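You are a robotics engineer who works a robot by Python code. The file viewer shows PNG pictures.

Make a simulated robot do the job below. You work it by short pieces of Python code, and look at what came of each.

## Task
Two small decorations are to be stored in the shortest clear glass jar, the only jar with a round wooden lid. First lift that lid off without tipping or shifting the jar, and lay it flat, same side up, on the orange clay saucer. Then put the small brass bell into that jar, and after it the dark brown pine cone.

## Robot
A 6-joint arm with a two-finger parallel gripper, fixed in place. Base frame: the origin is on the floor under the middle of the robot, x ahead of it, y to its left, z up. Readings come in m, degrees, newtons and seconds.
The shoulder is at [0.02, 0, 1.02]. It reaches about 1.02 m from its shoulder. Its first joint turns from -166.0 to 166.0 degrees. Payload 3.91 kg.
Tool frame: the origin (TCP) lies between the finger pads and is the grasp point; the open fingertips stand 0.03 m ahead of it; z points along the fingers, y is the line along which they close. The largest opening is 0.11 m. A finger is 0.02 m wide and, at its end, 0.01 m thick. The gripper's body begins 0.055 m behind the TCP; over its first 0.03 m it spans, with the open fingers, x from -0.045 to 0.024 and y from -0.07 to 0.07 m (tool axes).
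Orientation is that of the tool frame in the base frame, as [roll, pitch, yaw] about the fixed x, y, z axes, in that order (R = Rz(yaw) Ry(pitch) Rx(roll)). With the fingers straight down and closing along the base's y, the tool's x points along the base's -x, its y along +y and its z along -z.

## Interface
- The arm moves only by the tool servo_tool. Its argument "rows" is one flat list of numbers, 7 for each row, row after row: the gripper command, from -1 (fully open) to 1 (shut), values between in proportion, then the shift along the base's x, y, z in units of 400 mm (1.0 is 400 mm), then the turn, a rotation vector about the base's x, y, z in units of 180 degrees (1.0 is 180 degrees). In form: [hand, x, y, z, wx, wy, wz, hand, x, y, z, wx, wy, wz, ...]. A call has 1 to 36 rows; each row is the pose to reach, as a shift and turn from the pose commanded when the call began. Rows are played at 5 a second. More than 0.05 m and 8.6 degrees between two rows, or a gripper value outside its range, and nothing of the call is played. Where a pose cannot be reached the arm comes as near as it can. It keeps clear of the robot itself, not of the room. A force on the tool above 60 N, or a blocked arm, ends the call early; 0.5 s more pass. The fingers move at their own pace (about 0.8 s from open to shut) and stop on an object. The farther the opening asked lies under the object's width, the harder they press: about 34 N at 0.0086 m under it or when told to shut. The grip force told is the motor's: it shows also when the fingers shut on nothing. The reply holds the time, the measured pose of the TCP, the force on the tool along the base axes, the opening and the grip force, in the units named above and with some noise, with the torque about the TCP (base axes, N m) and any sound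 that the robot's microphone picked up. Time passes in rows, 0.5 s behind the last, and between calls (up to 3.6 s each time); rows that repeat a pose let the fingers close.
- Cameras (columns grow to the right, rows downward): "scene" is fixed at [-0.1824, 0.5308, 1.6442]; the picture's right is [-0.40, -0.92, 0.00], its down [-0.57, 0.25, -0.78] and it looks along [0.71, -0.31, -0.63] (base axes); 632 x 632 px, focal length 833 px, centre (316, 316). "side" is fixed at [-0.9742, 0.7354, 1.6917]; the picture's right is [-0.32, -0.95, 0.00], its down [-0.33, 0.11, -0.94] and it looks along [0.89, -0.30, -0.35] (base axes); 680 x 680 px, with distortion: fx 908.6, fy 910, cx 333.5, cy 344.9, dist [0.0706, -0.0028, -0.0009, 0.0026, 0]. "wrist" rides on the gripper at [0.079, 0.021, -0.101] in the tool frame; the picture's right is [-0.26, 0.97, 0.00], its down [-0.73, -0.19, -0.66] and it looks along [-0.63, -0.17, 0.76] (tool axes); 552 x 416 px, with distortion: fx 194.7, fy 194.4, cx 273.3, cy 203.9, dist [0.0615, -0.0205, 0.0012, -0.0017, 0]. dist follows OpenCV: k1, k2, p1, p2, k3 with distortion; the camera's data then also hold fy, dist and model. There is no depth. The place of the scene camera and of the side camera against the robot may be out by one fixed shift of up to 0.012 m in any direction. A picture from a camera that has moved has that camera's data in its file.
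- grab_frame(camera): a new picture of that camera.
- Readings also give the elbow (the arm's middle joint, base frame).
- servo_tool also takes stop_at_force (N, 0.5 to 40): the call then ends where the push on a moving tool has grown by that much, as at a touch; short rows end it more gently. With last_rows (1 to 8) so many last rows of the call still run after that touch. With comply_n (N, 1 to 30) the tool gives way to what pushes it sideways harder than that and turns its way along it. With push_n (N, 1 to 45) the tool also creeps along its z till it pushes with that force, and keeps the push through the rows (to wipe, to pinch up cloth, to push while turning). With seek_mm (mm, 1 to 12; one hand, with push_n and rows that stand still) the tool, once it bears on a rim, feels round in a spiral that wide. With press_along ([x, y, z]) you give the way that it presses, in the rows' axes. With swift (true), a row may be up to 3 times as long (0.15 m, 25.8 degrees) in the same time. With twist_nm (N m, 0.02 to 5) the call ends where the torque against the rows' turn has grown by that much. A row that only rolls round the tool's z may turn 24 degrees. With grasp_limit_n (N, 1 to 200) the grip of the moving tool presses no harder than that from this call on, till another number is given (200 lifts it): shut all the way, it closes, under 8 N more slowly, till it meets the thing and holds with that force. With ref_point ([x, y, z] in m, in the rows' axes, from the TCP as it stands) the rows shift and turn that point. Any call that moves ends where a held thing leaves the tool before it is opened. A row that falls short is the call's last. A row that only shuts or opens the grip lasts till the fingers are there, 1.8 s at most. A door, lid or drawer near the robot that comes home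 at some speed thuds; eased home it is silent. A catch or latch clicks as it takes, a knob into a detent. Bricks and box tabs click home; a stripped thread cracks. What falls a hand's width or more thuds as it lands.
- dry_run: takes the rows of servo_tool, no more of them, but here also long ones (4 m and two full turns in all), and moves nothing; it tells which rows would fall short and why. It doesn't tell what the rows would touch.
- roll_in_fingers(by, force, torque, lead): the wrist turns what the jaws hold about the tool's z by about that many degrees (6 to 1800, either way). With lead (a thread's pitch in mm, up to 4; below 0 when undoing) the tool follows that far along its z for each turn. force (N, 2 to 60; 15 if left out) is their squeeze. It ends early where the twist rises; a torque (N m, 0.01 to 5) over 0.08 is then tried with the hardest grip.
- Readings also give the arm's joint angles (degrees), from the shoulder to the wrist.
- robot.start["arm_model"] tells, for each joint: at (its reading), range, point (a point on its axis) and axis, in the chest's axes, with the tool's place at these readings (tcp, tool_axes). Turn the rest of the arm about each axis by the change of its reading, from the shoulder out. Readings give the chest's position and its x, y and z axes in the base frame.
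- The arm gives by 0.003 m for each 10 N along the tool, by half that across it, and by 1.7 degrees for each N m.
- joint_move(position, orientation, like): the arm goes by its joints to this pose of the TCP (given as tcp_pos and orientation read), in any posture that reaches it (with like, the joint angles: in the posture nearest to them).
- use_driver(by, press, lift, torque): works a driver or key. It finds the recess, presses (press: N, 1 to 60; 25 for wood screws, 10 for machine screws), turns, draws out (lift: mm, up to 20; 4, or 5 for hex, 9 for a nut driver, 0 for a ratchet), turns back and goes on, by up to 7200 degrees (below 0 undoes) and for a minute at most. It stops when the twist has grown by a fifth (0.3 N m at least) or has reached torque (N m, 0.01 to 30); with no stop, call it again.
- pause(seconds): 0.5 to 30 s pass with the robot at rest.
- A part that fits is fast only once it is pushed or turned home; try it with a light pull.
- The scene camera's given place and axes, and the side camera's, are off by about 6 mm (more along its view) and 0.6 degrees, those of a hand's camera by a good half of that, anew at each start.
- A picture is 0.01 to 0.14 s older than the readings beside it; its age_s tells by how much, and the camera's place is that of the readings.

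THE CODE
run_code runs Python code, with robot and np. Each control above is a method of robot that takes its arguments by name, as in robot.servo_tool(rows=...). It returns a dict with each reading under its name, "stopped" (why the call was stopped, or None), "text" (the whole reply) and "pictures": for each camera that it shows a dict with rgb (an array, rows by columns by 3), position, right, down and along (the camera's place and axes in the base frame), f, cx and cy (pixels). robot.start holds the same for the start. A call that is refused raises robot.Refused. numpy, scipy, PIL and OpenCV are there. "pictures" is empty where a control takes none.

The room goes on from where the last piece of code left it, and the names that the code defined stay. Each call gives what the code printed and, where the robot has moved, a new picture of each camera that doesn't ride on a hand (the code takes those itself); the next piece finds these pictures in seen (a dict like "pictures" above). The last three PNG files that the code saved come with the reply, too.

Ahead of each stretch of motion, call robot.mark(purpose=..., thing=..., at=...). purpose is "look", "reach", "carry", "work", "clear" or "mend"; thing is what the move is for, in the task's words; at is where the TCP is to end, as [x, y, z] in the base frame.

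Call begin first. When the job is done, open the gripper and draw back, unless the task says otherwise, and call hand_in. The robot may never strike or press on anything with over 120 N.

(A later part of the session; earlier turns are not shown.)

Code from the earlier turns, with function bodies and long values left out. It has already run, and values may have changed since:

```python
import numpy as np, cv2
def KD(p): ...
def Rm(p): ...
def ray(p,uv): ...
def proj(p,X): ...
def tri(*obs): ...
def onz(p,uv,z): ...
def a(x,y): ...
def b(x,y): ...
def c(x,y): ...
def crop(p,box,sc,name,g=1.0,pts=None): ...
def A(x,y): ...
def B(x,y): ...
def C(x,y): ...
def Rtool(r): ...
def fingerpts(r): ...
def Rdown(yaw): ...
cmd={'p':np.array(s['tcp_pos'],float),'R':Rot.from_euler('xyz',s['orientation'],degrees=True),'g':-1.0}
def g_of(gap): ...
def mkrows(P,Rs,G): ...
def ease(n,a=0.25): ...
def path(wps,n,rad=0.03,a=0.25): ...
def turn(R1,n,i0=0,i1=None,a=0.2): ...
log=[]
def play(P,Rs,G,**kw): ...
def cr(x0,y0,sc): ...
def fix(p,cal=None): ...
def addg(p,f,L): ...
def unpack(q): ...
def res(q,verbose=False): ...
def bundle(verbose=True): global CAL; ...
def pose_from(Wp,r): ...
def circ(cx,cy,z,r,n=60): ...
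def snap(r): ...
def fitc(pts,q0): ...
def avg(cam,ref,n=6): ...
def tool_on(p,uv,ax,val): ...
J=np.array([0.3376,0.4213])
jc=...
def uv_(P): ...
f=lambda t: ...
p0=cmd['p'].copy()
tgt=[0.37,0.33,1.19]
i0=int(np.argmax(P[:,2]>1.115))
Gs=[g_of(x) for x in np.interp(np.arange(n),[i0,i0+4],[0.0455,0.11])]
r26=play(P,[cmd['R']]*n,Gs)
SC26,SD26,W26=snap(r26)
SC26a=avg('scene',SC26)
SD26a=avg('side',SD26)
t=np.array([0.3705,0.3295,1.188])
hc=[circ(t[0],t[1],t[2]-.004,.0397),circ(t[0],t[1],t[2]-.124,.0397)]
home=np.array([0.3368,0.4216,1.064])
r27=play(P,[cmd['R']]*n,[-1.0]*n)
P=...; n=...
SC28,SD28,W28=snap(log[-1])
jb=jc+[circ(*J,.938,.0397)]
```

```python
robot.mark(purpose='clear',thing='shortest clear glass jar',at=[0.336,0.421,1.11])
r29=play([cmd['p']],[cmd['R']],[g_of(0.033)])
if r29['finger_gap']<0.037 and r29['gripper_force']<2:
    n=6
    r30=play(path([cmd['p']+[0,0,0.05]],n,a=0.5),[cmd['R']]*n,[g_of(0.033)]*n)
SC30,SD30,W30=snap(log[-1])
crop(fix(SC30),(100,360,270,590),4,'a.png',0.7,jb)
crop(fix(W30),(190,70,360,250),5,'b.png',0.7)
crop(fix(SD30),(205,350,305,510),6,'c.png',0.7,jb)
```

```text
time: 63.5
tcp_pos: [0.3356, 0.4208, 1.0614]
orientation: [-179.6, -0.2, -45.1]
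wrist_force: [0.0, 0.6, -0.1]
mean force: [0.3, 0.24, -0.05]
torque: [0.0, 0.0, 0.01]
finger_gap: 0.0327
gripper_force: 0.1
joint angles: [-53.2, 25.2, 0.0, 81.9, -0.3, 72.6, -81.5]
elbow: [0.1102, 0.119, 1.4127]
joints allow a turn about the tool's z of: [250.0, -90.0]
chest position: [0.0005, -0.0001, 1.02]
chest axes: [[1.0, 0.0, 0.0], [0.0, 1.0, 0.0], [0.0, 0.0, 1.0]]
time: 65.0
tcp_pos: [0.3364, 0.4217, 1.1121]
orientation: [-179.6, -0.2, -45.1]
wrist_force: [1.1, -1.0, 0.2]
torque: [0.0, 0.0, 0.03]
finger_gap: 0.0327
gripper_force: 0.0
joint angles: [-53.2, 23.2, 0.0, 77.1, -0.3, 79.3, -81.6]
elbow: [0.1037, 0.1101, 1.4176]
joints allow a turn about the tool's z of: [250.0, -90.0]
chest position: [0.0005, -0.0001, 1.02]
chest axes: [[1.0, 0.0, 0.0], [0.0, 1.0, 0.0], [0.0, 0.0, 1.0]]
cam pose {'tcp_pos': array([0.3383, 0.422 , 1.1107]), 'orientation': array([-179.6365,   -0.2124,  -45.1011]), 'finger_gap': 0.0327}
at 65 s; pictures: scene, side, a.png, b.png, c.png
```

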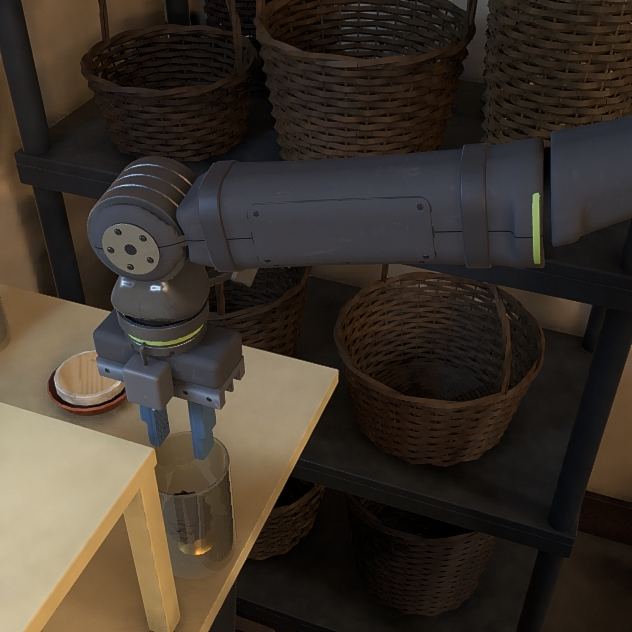

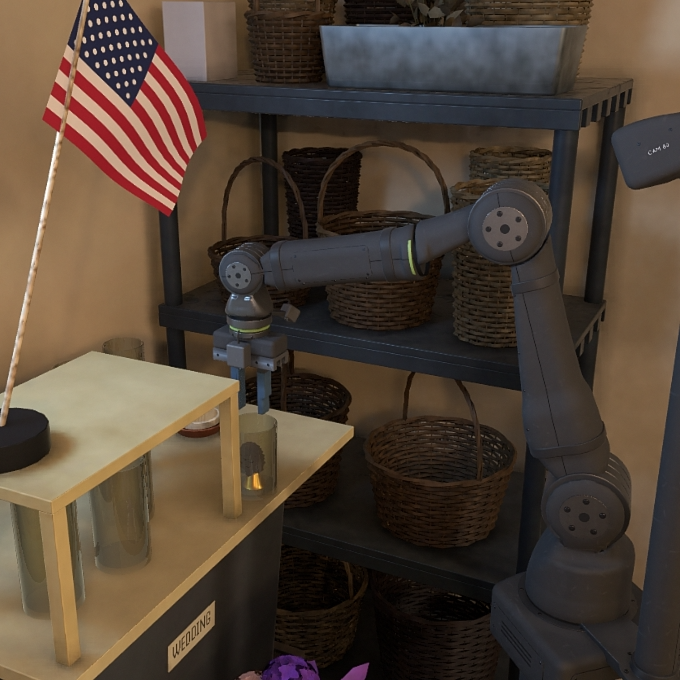

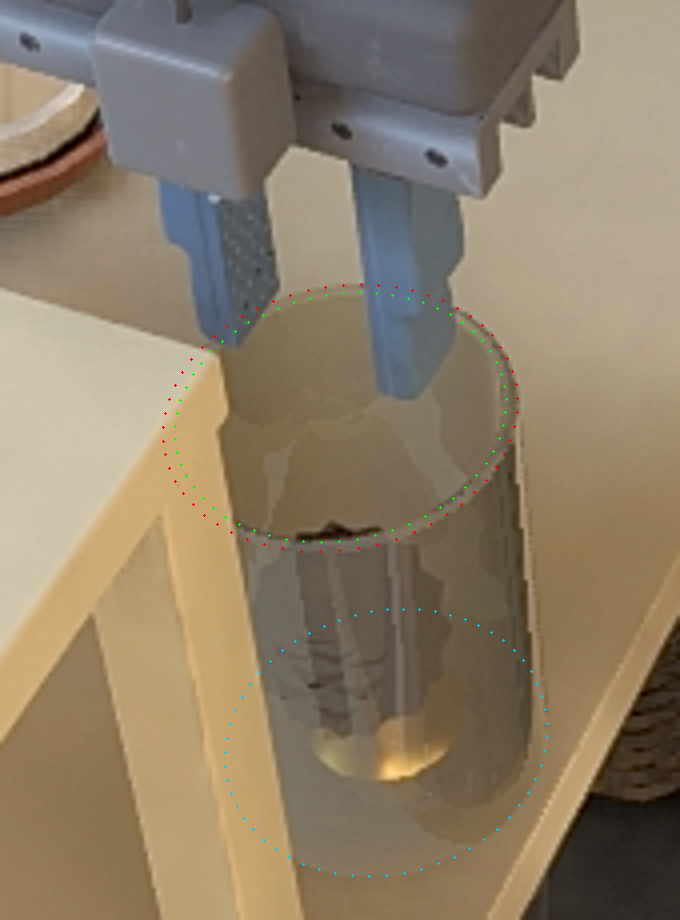

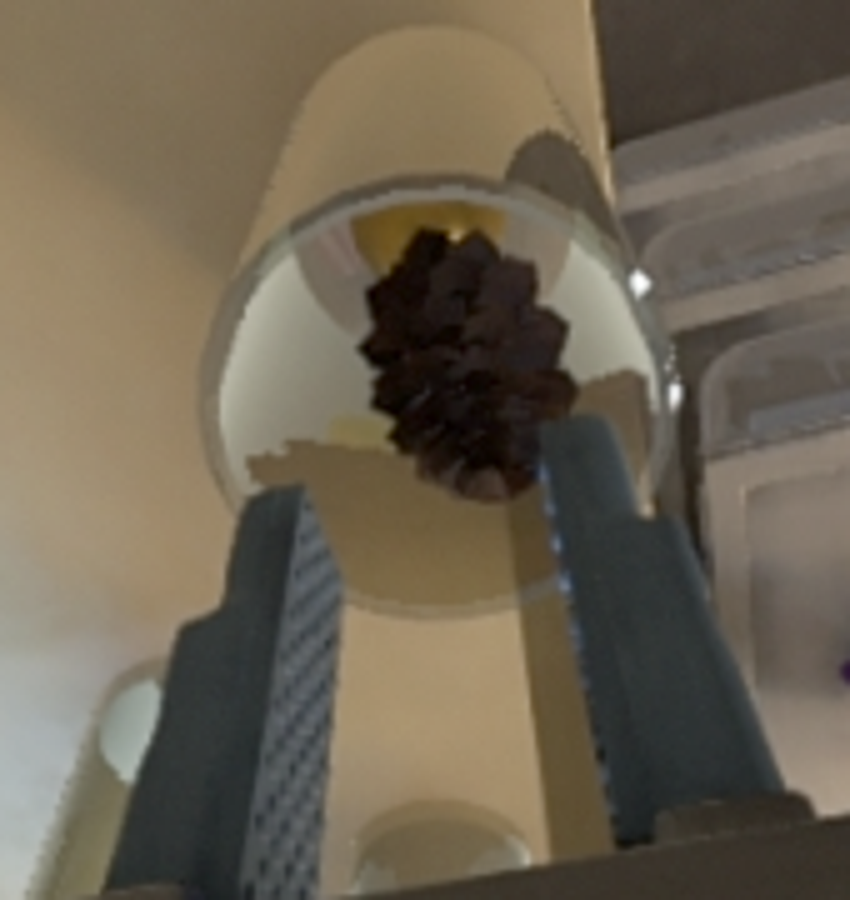

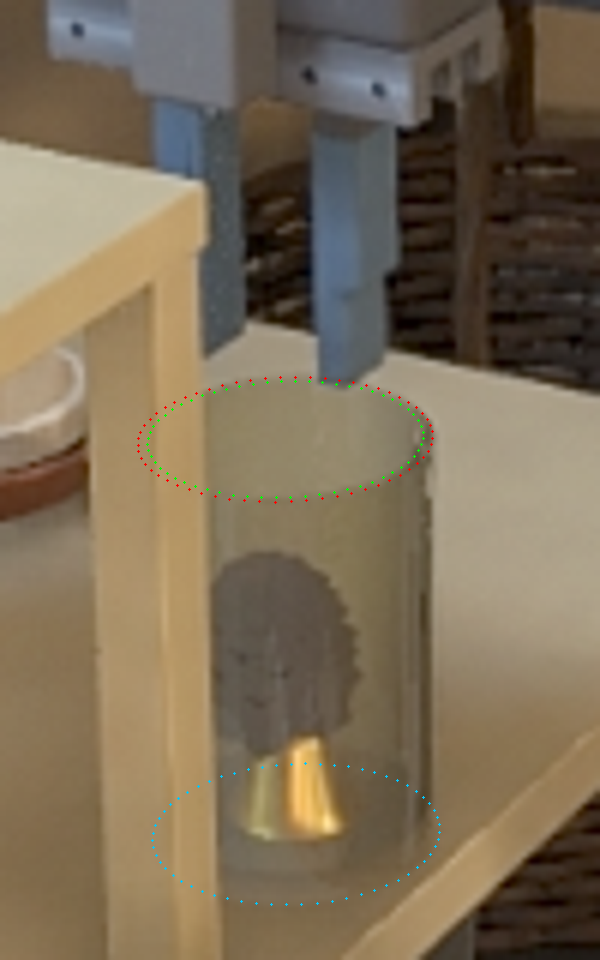

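```python
n=8;p0=cmd['p'].copy();tgt=[0.37,0.30,1.21]
robot.mark(purpose='clear',thing='shortest clear glass jar',at=tgt)
P=path([[p0[0]+.004,p0[1]-.012,1.15],tgt],n,0.04,a=0.45)
r31=play(P,[cmd['R']]*n,[g_of(x) for x in np.interp(np.arange(n),[0,4],[0.033,0.11])])
SC31,SD31,W31=snap(r31)
SC31a=avg('scene',SC31);SD31a=avg('side',SD31)
lc=[circ(0.5985,0.4665,0.9655,.041)]
crop(fix(SC31a),(30,330,270,600),4,'a.png',0.7,jb+lc)
crop(fix(W31),(0,0,552,300),2.5,'b.png',0.7,lc)
crop(fix(SD31a),(170,390,305,510),7,'c.png',0.7,jb+lc)
```

```text
time: 67.0
tcp_pos: [0.371, 0.3003, 1.2098]
orientation: [-179.7, -0.1, -45.1]
wrist_force: [0.2, 0.3, 0.1]
torque: [-0.01, 0.02, 0.01]
finger_gap: 0.1101
gripper_force: 0.1
joint angles: [-40.6, 12.3, 0.0, 76.7, -0.1, 90.7, -94.2]
elbow: [0.0661, 0.0376, 1.4386]
joints allow a turn about the tool's z of: [260.0, -70.0]
chest position: [0.0004, -0.0001, 1.02]
chest axes: [[1.0, 0.0, 0.0001], [0.0, 1.0, 0.0], [-0.0001, 0.0, 1.0]]
cam pose {'tcp_pos': array([0.3719, 0.2996, 1.2084]), 'orientation': array([-179.7157,   -0.072 ,  -45.1357]), 'finger_gap': 0.1101}
at 67 s; pictures: scene, side, a.png, b.png, c.png
```

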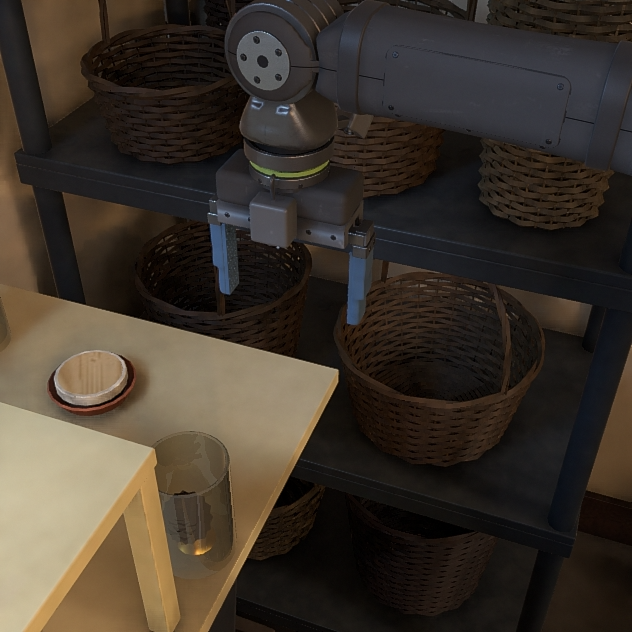

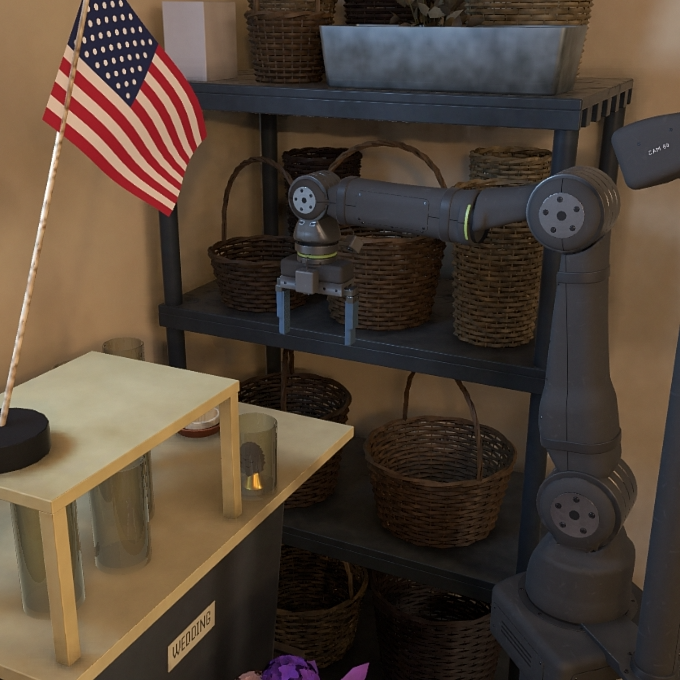

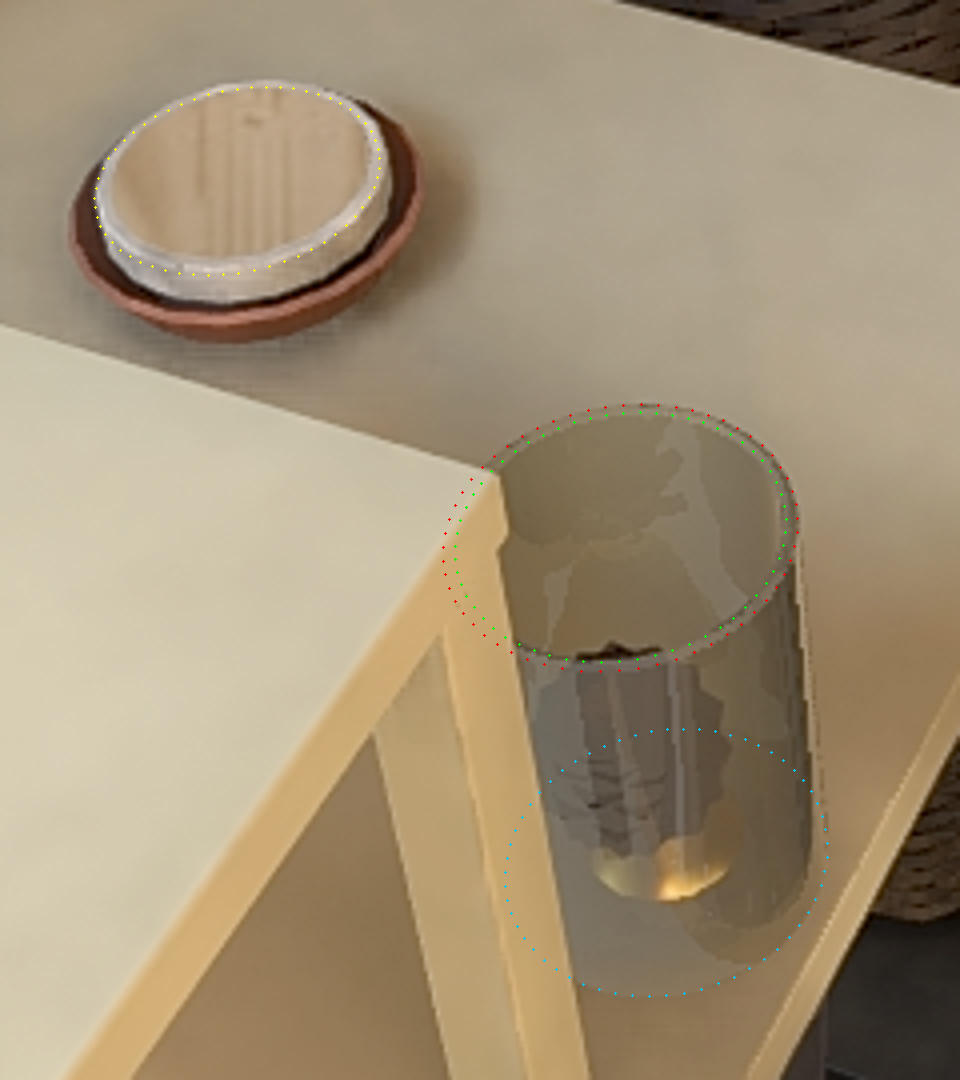

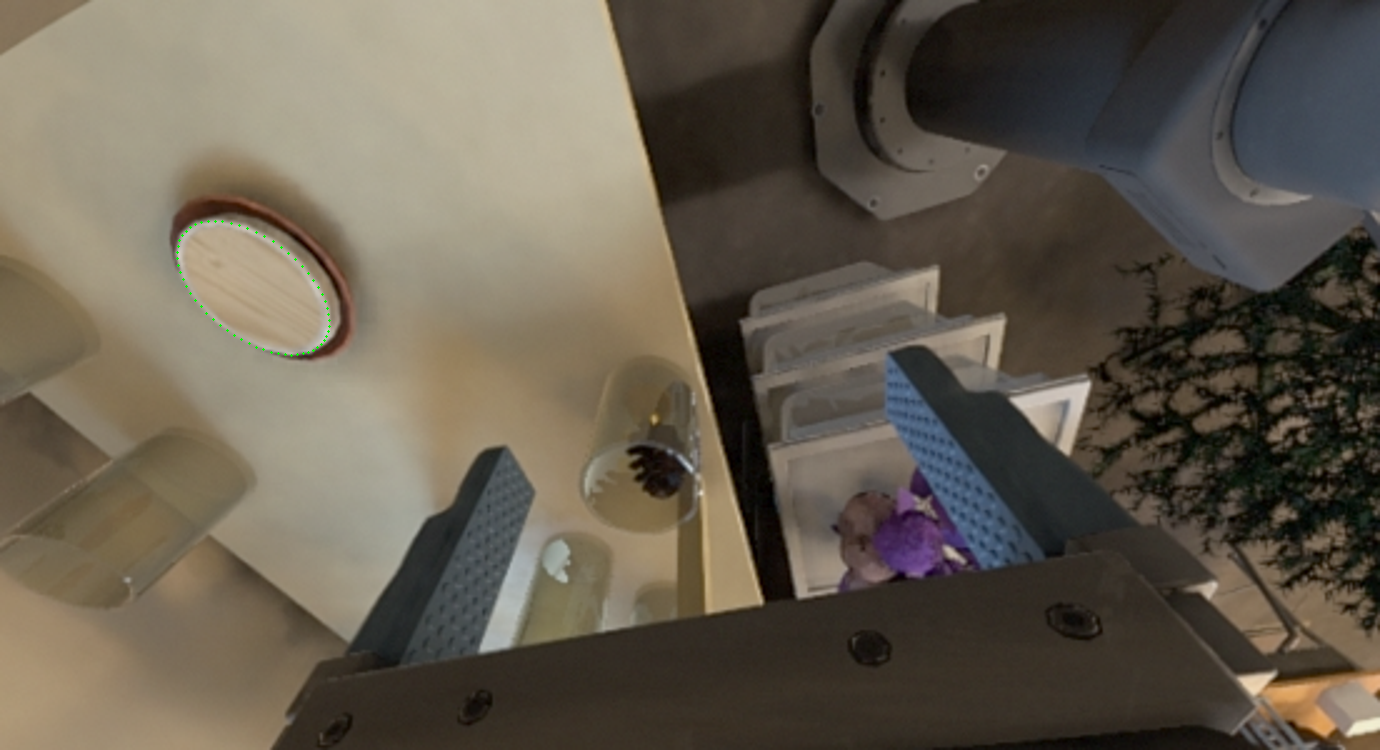

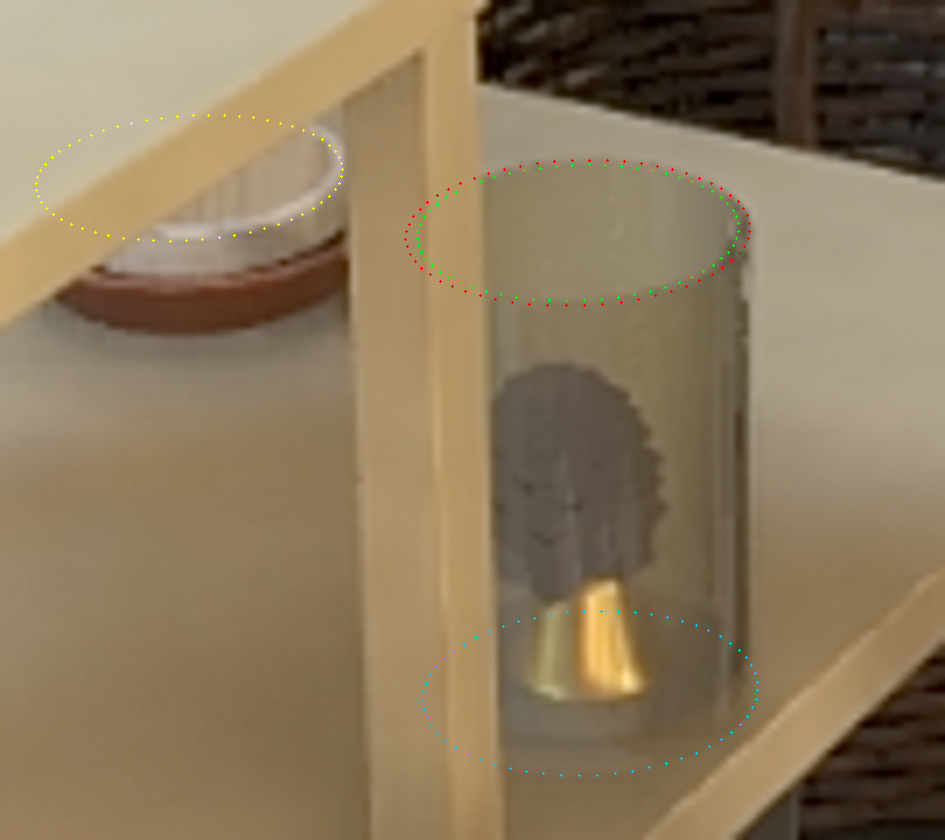

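Request:
hand_in()

```text
Handed in.
```

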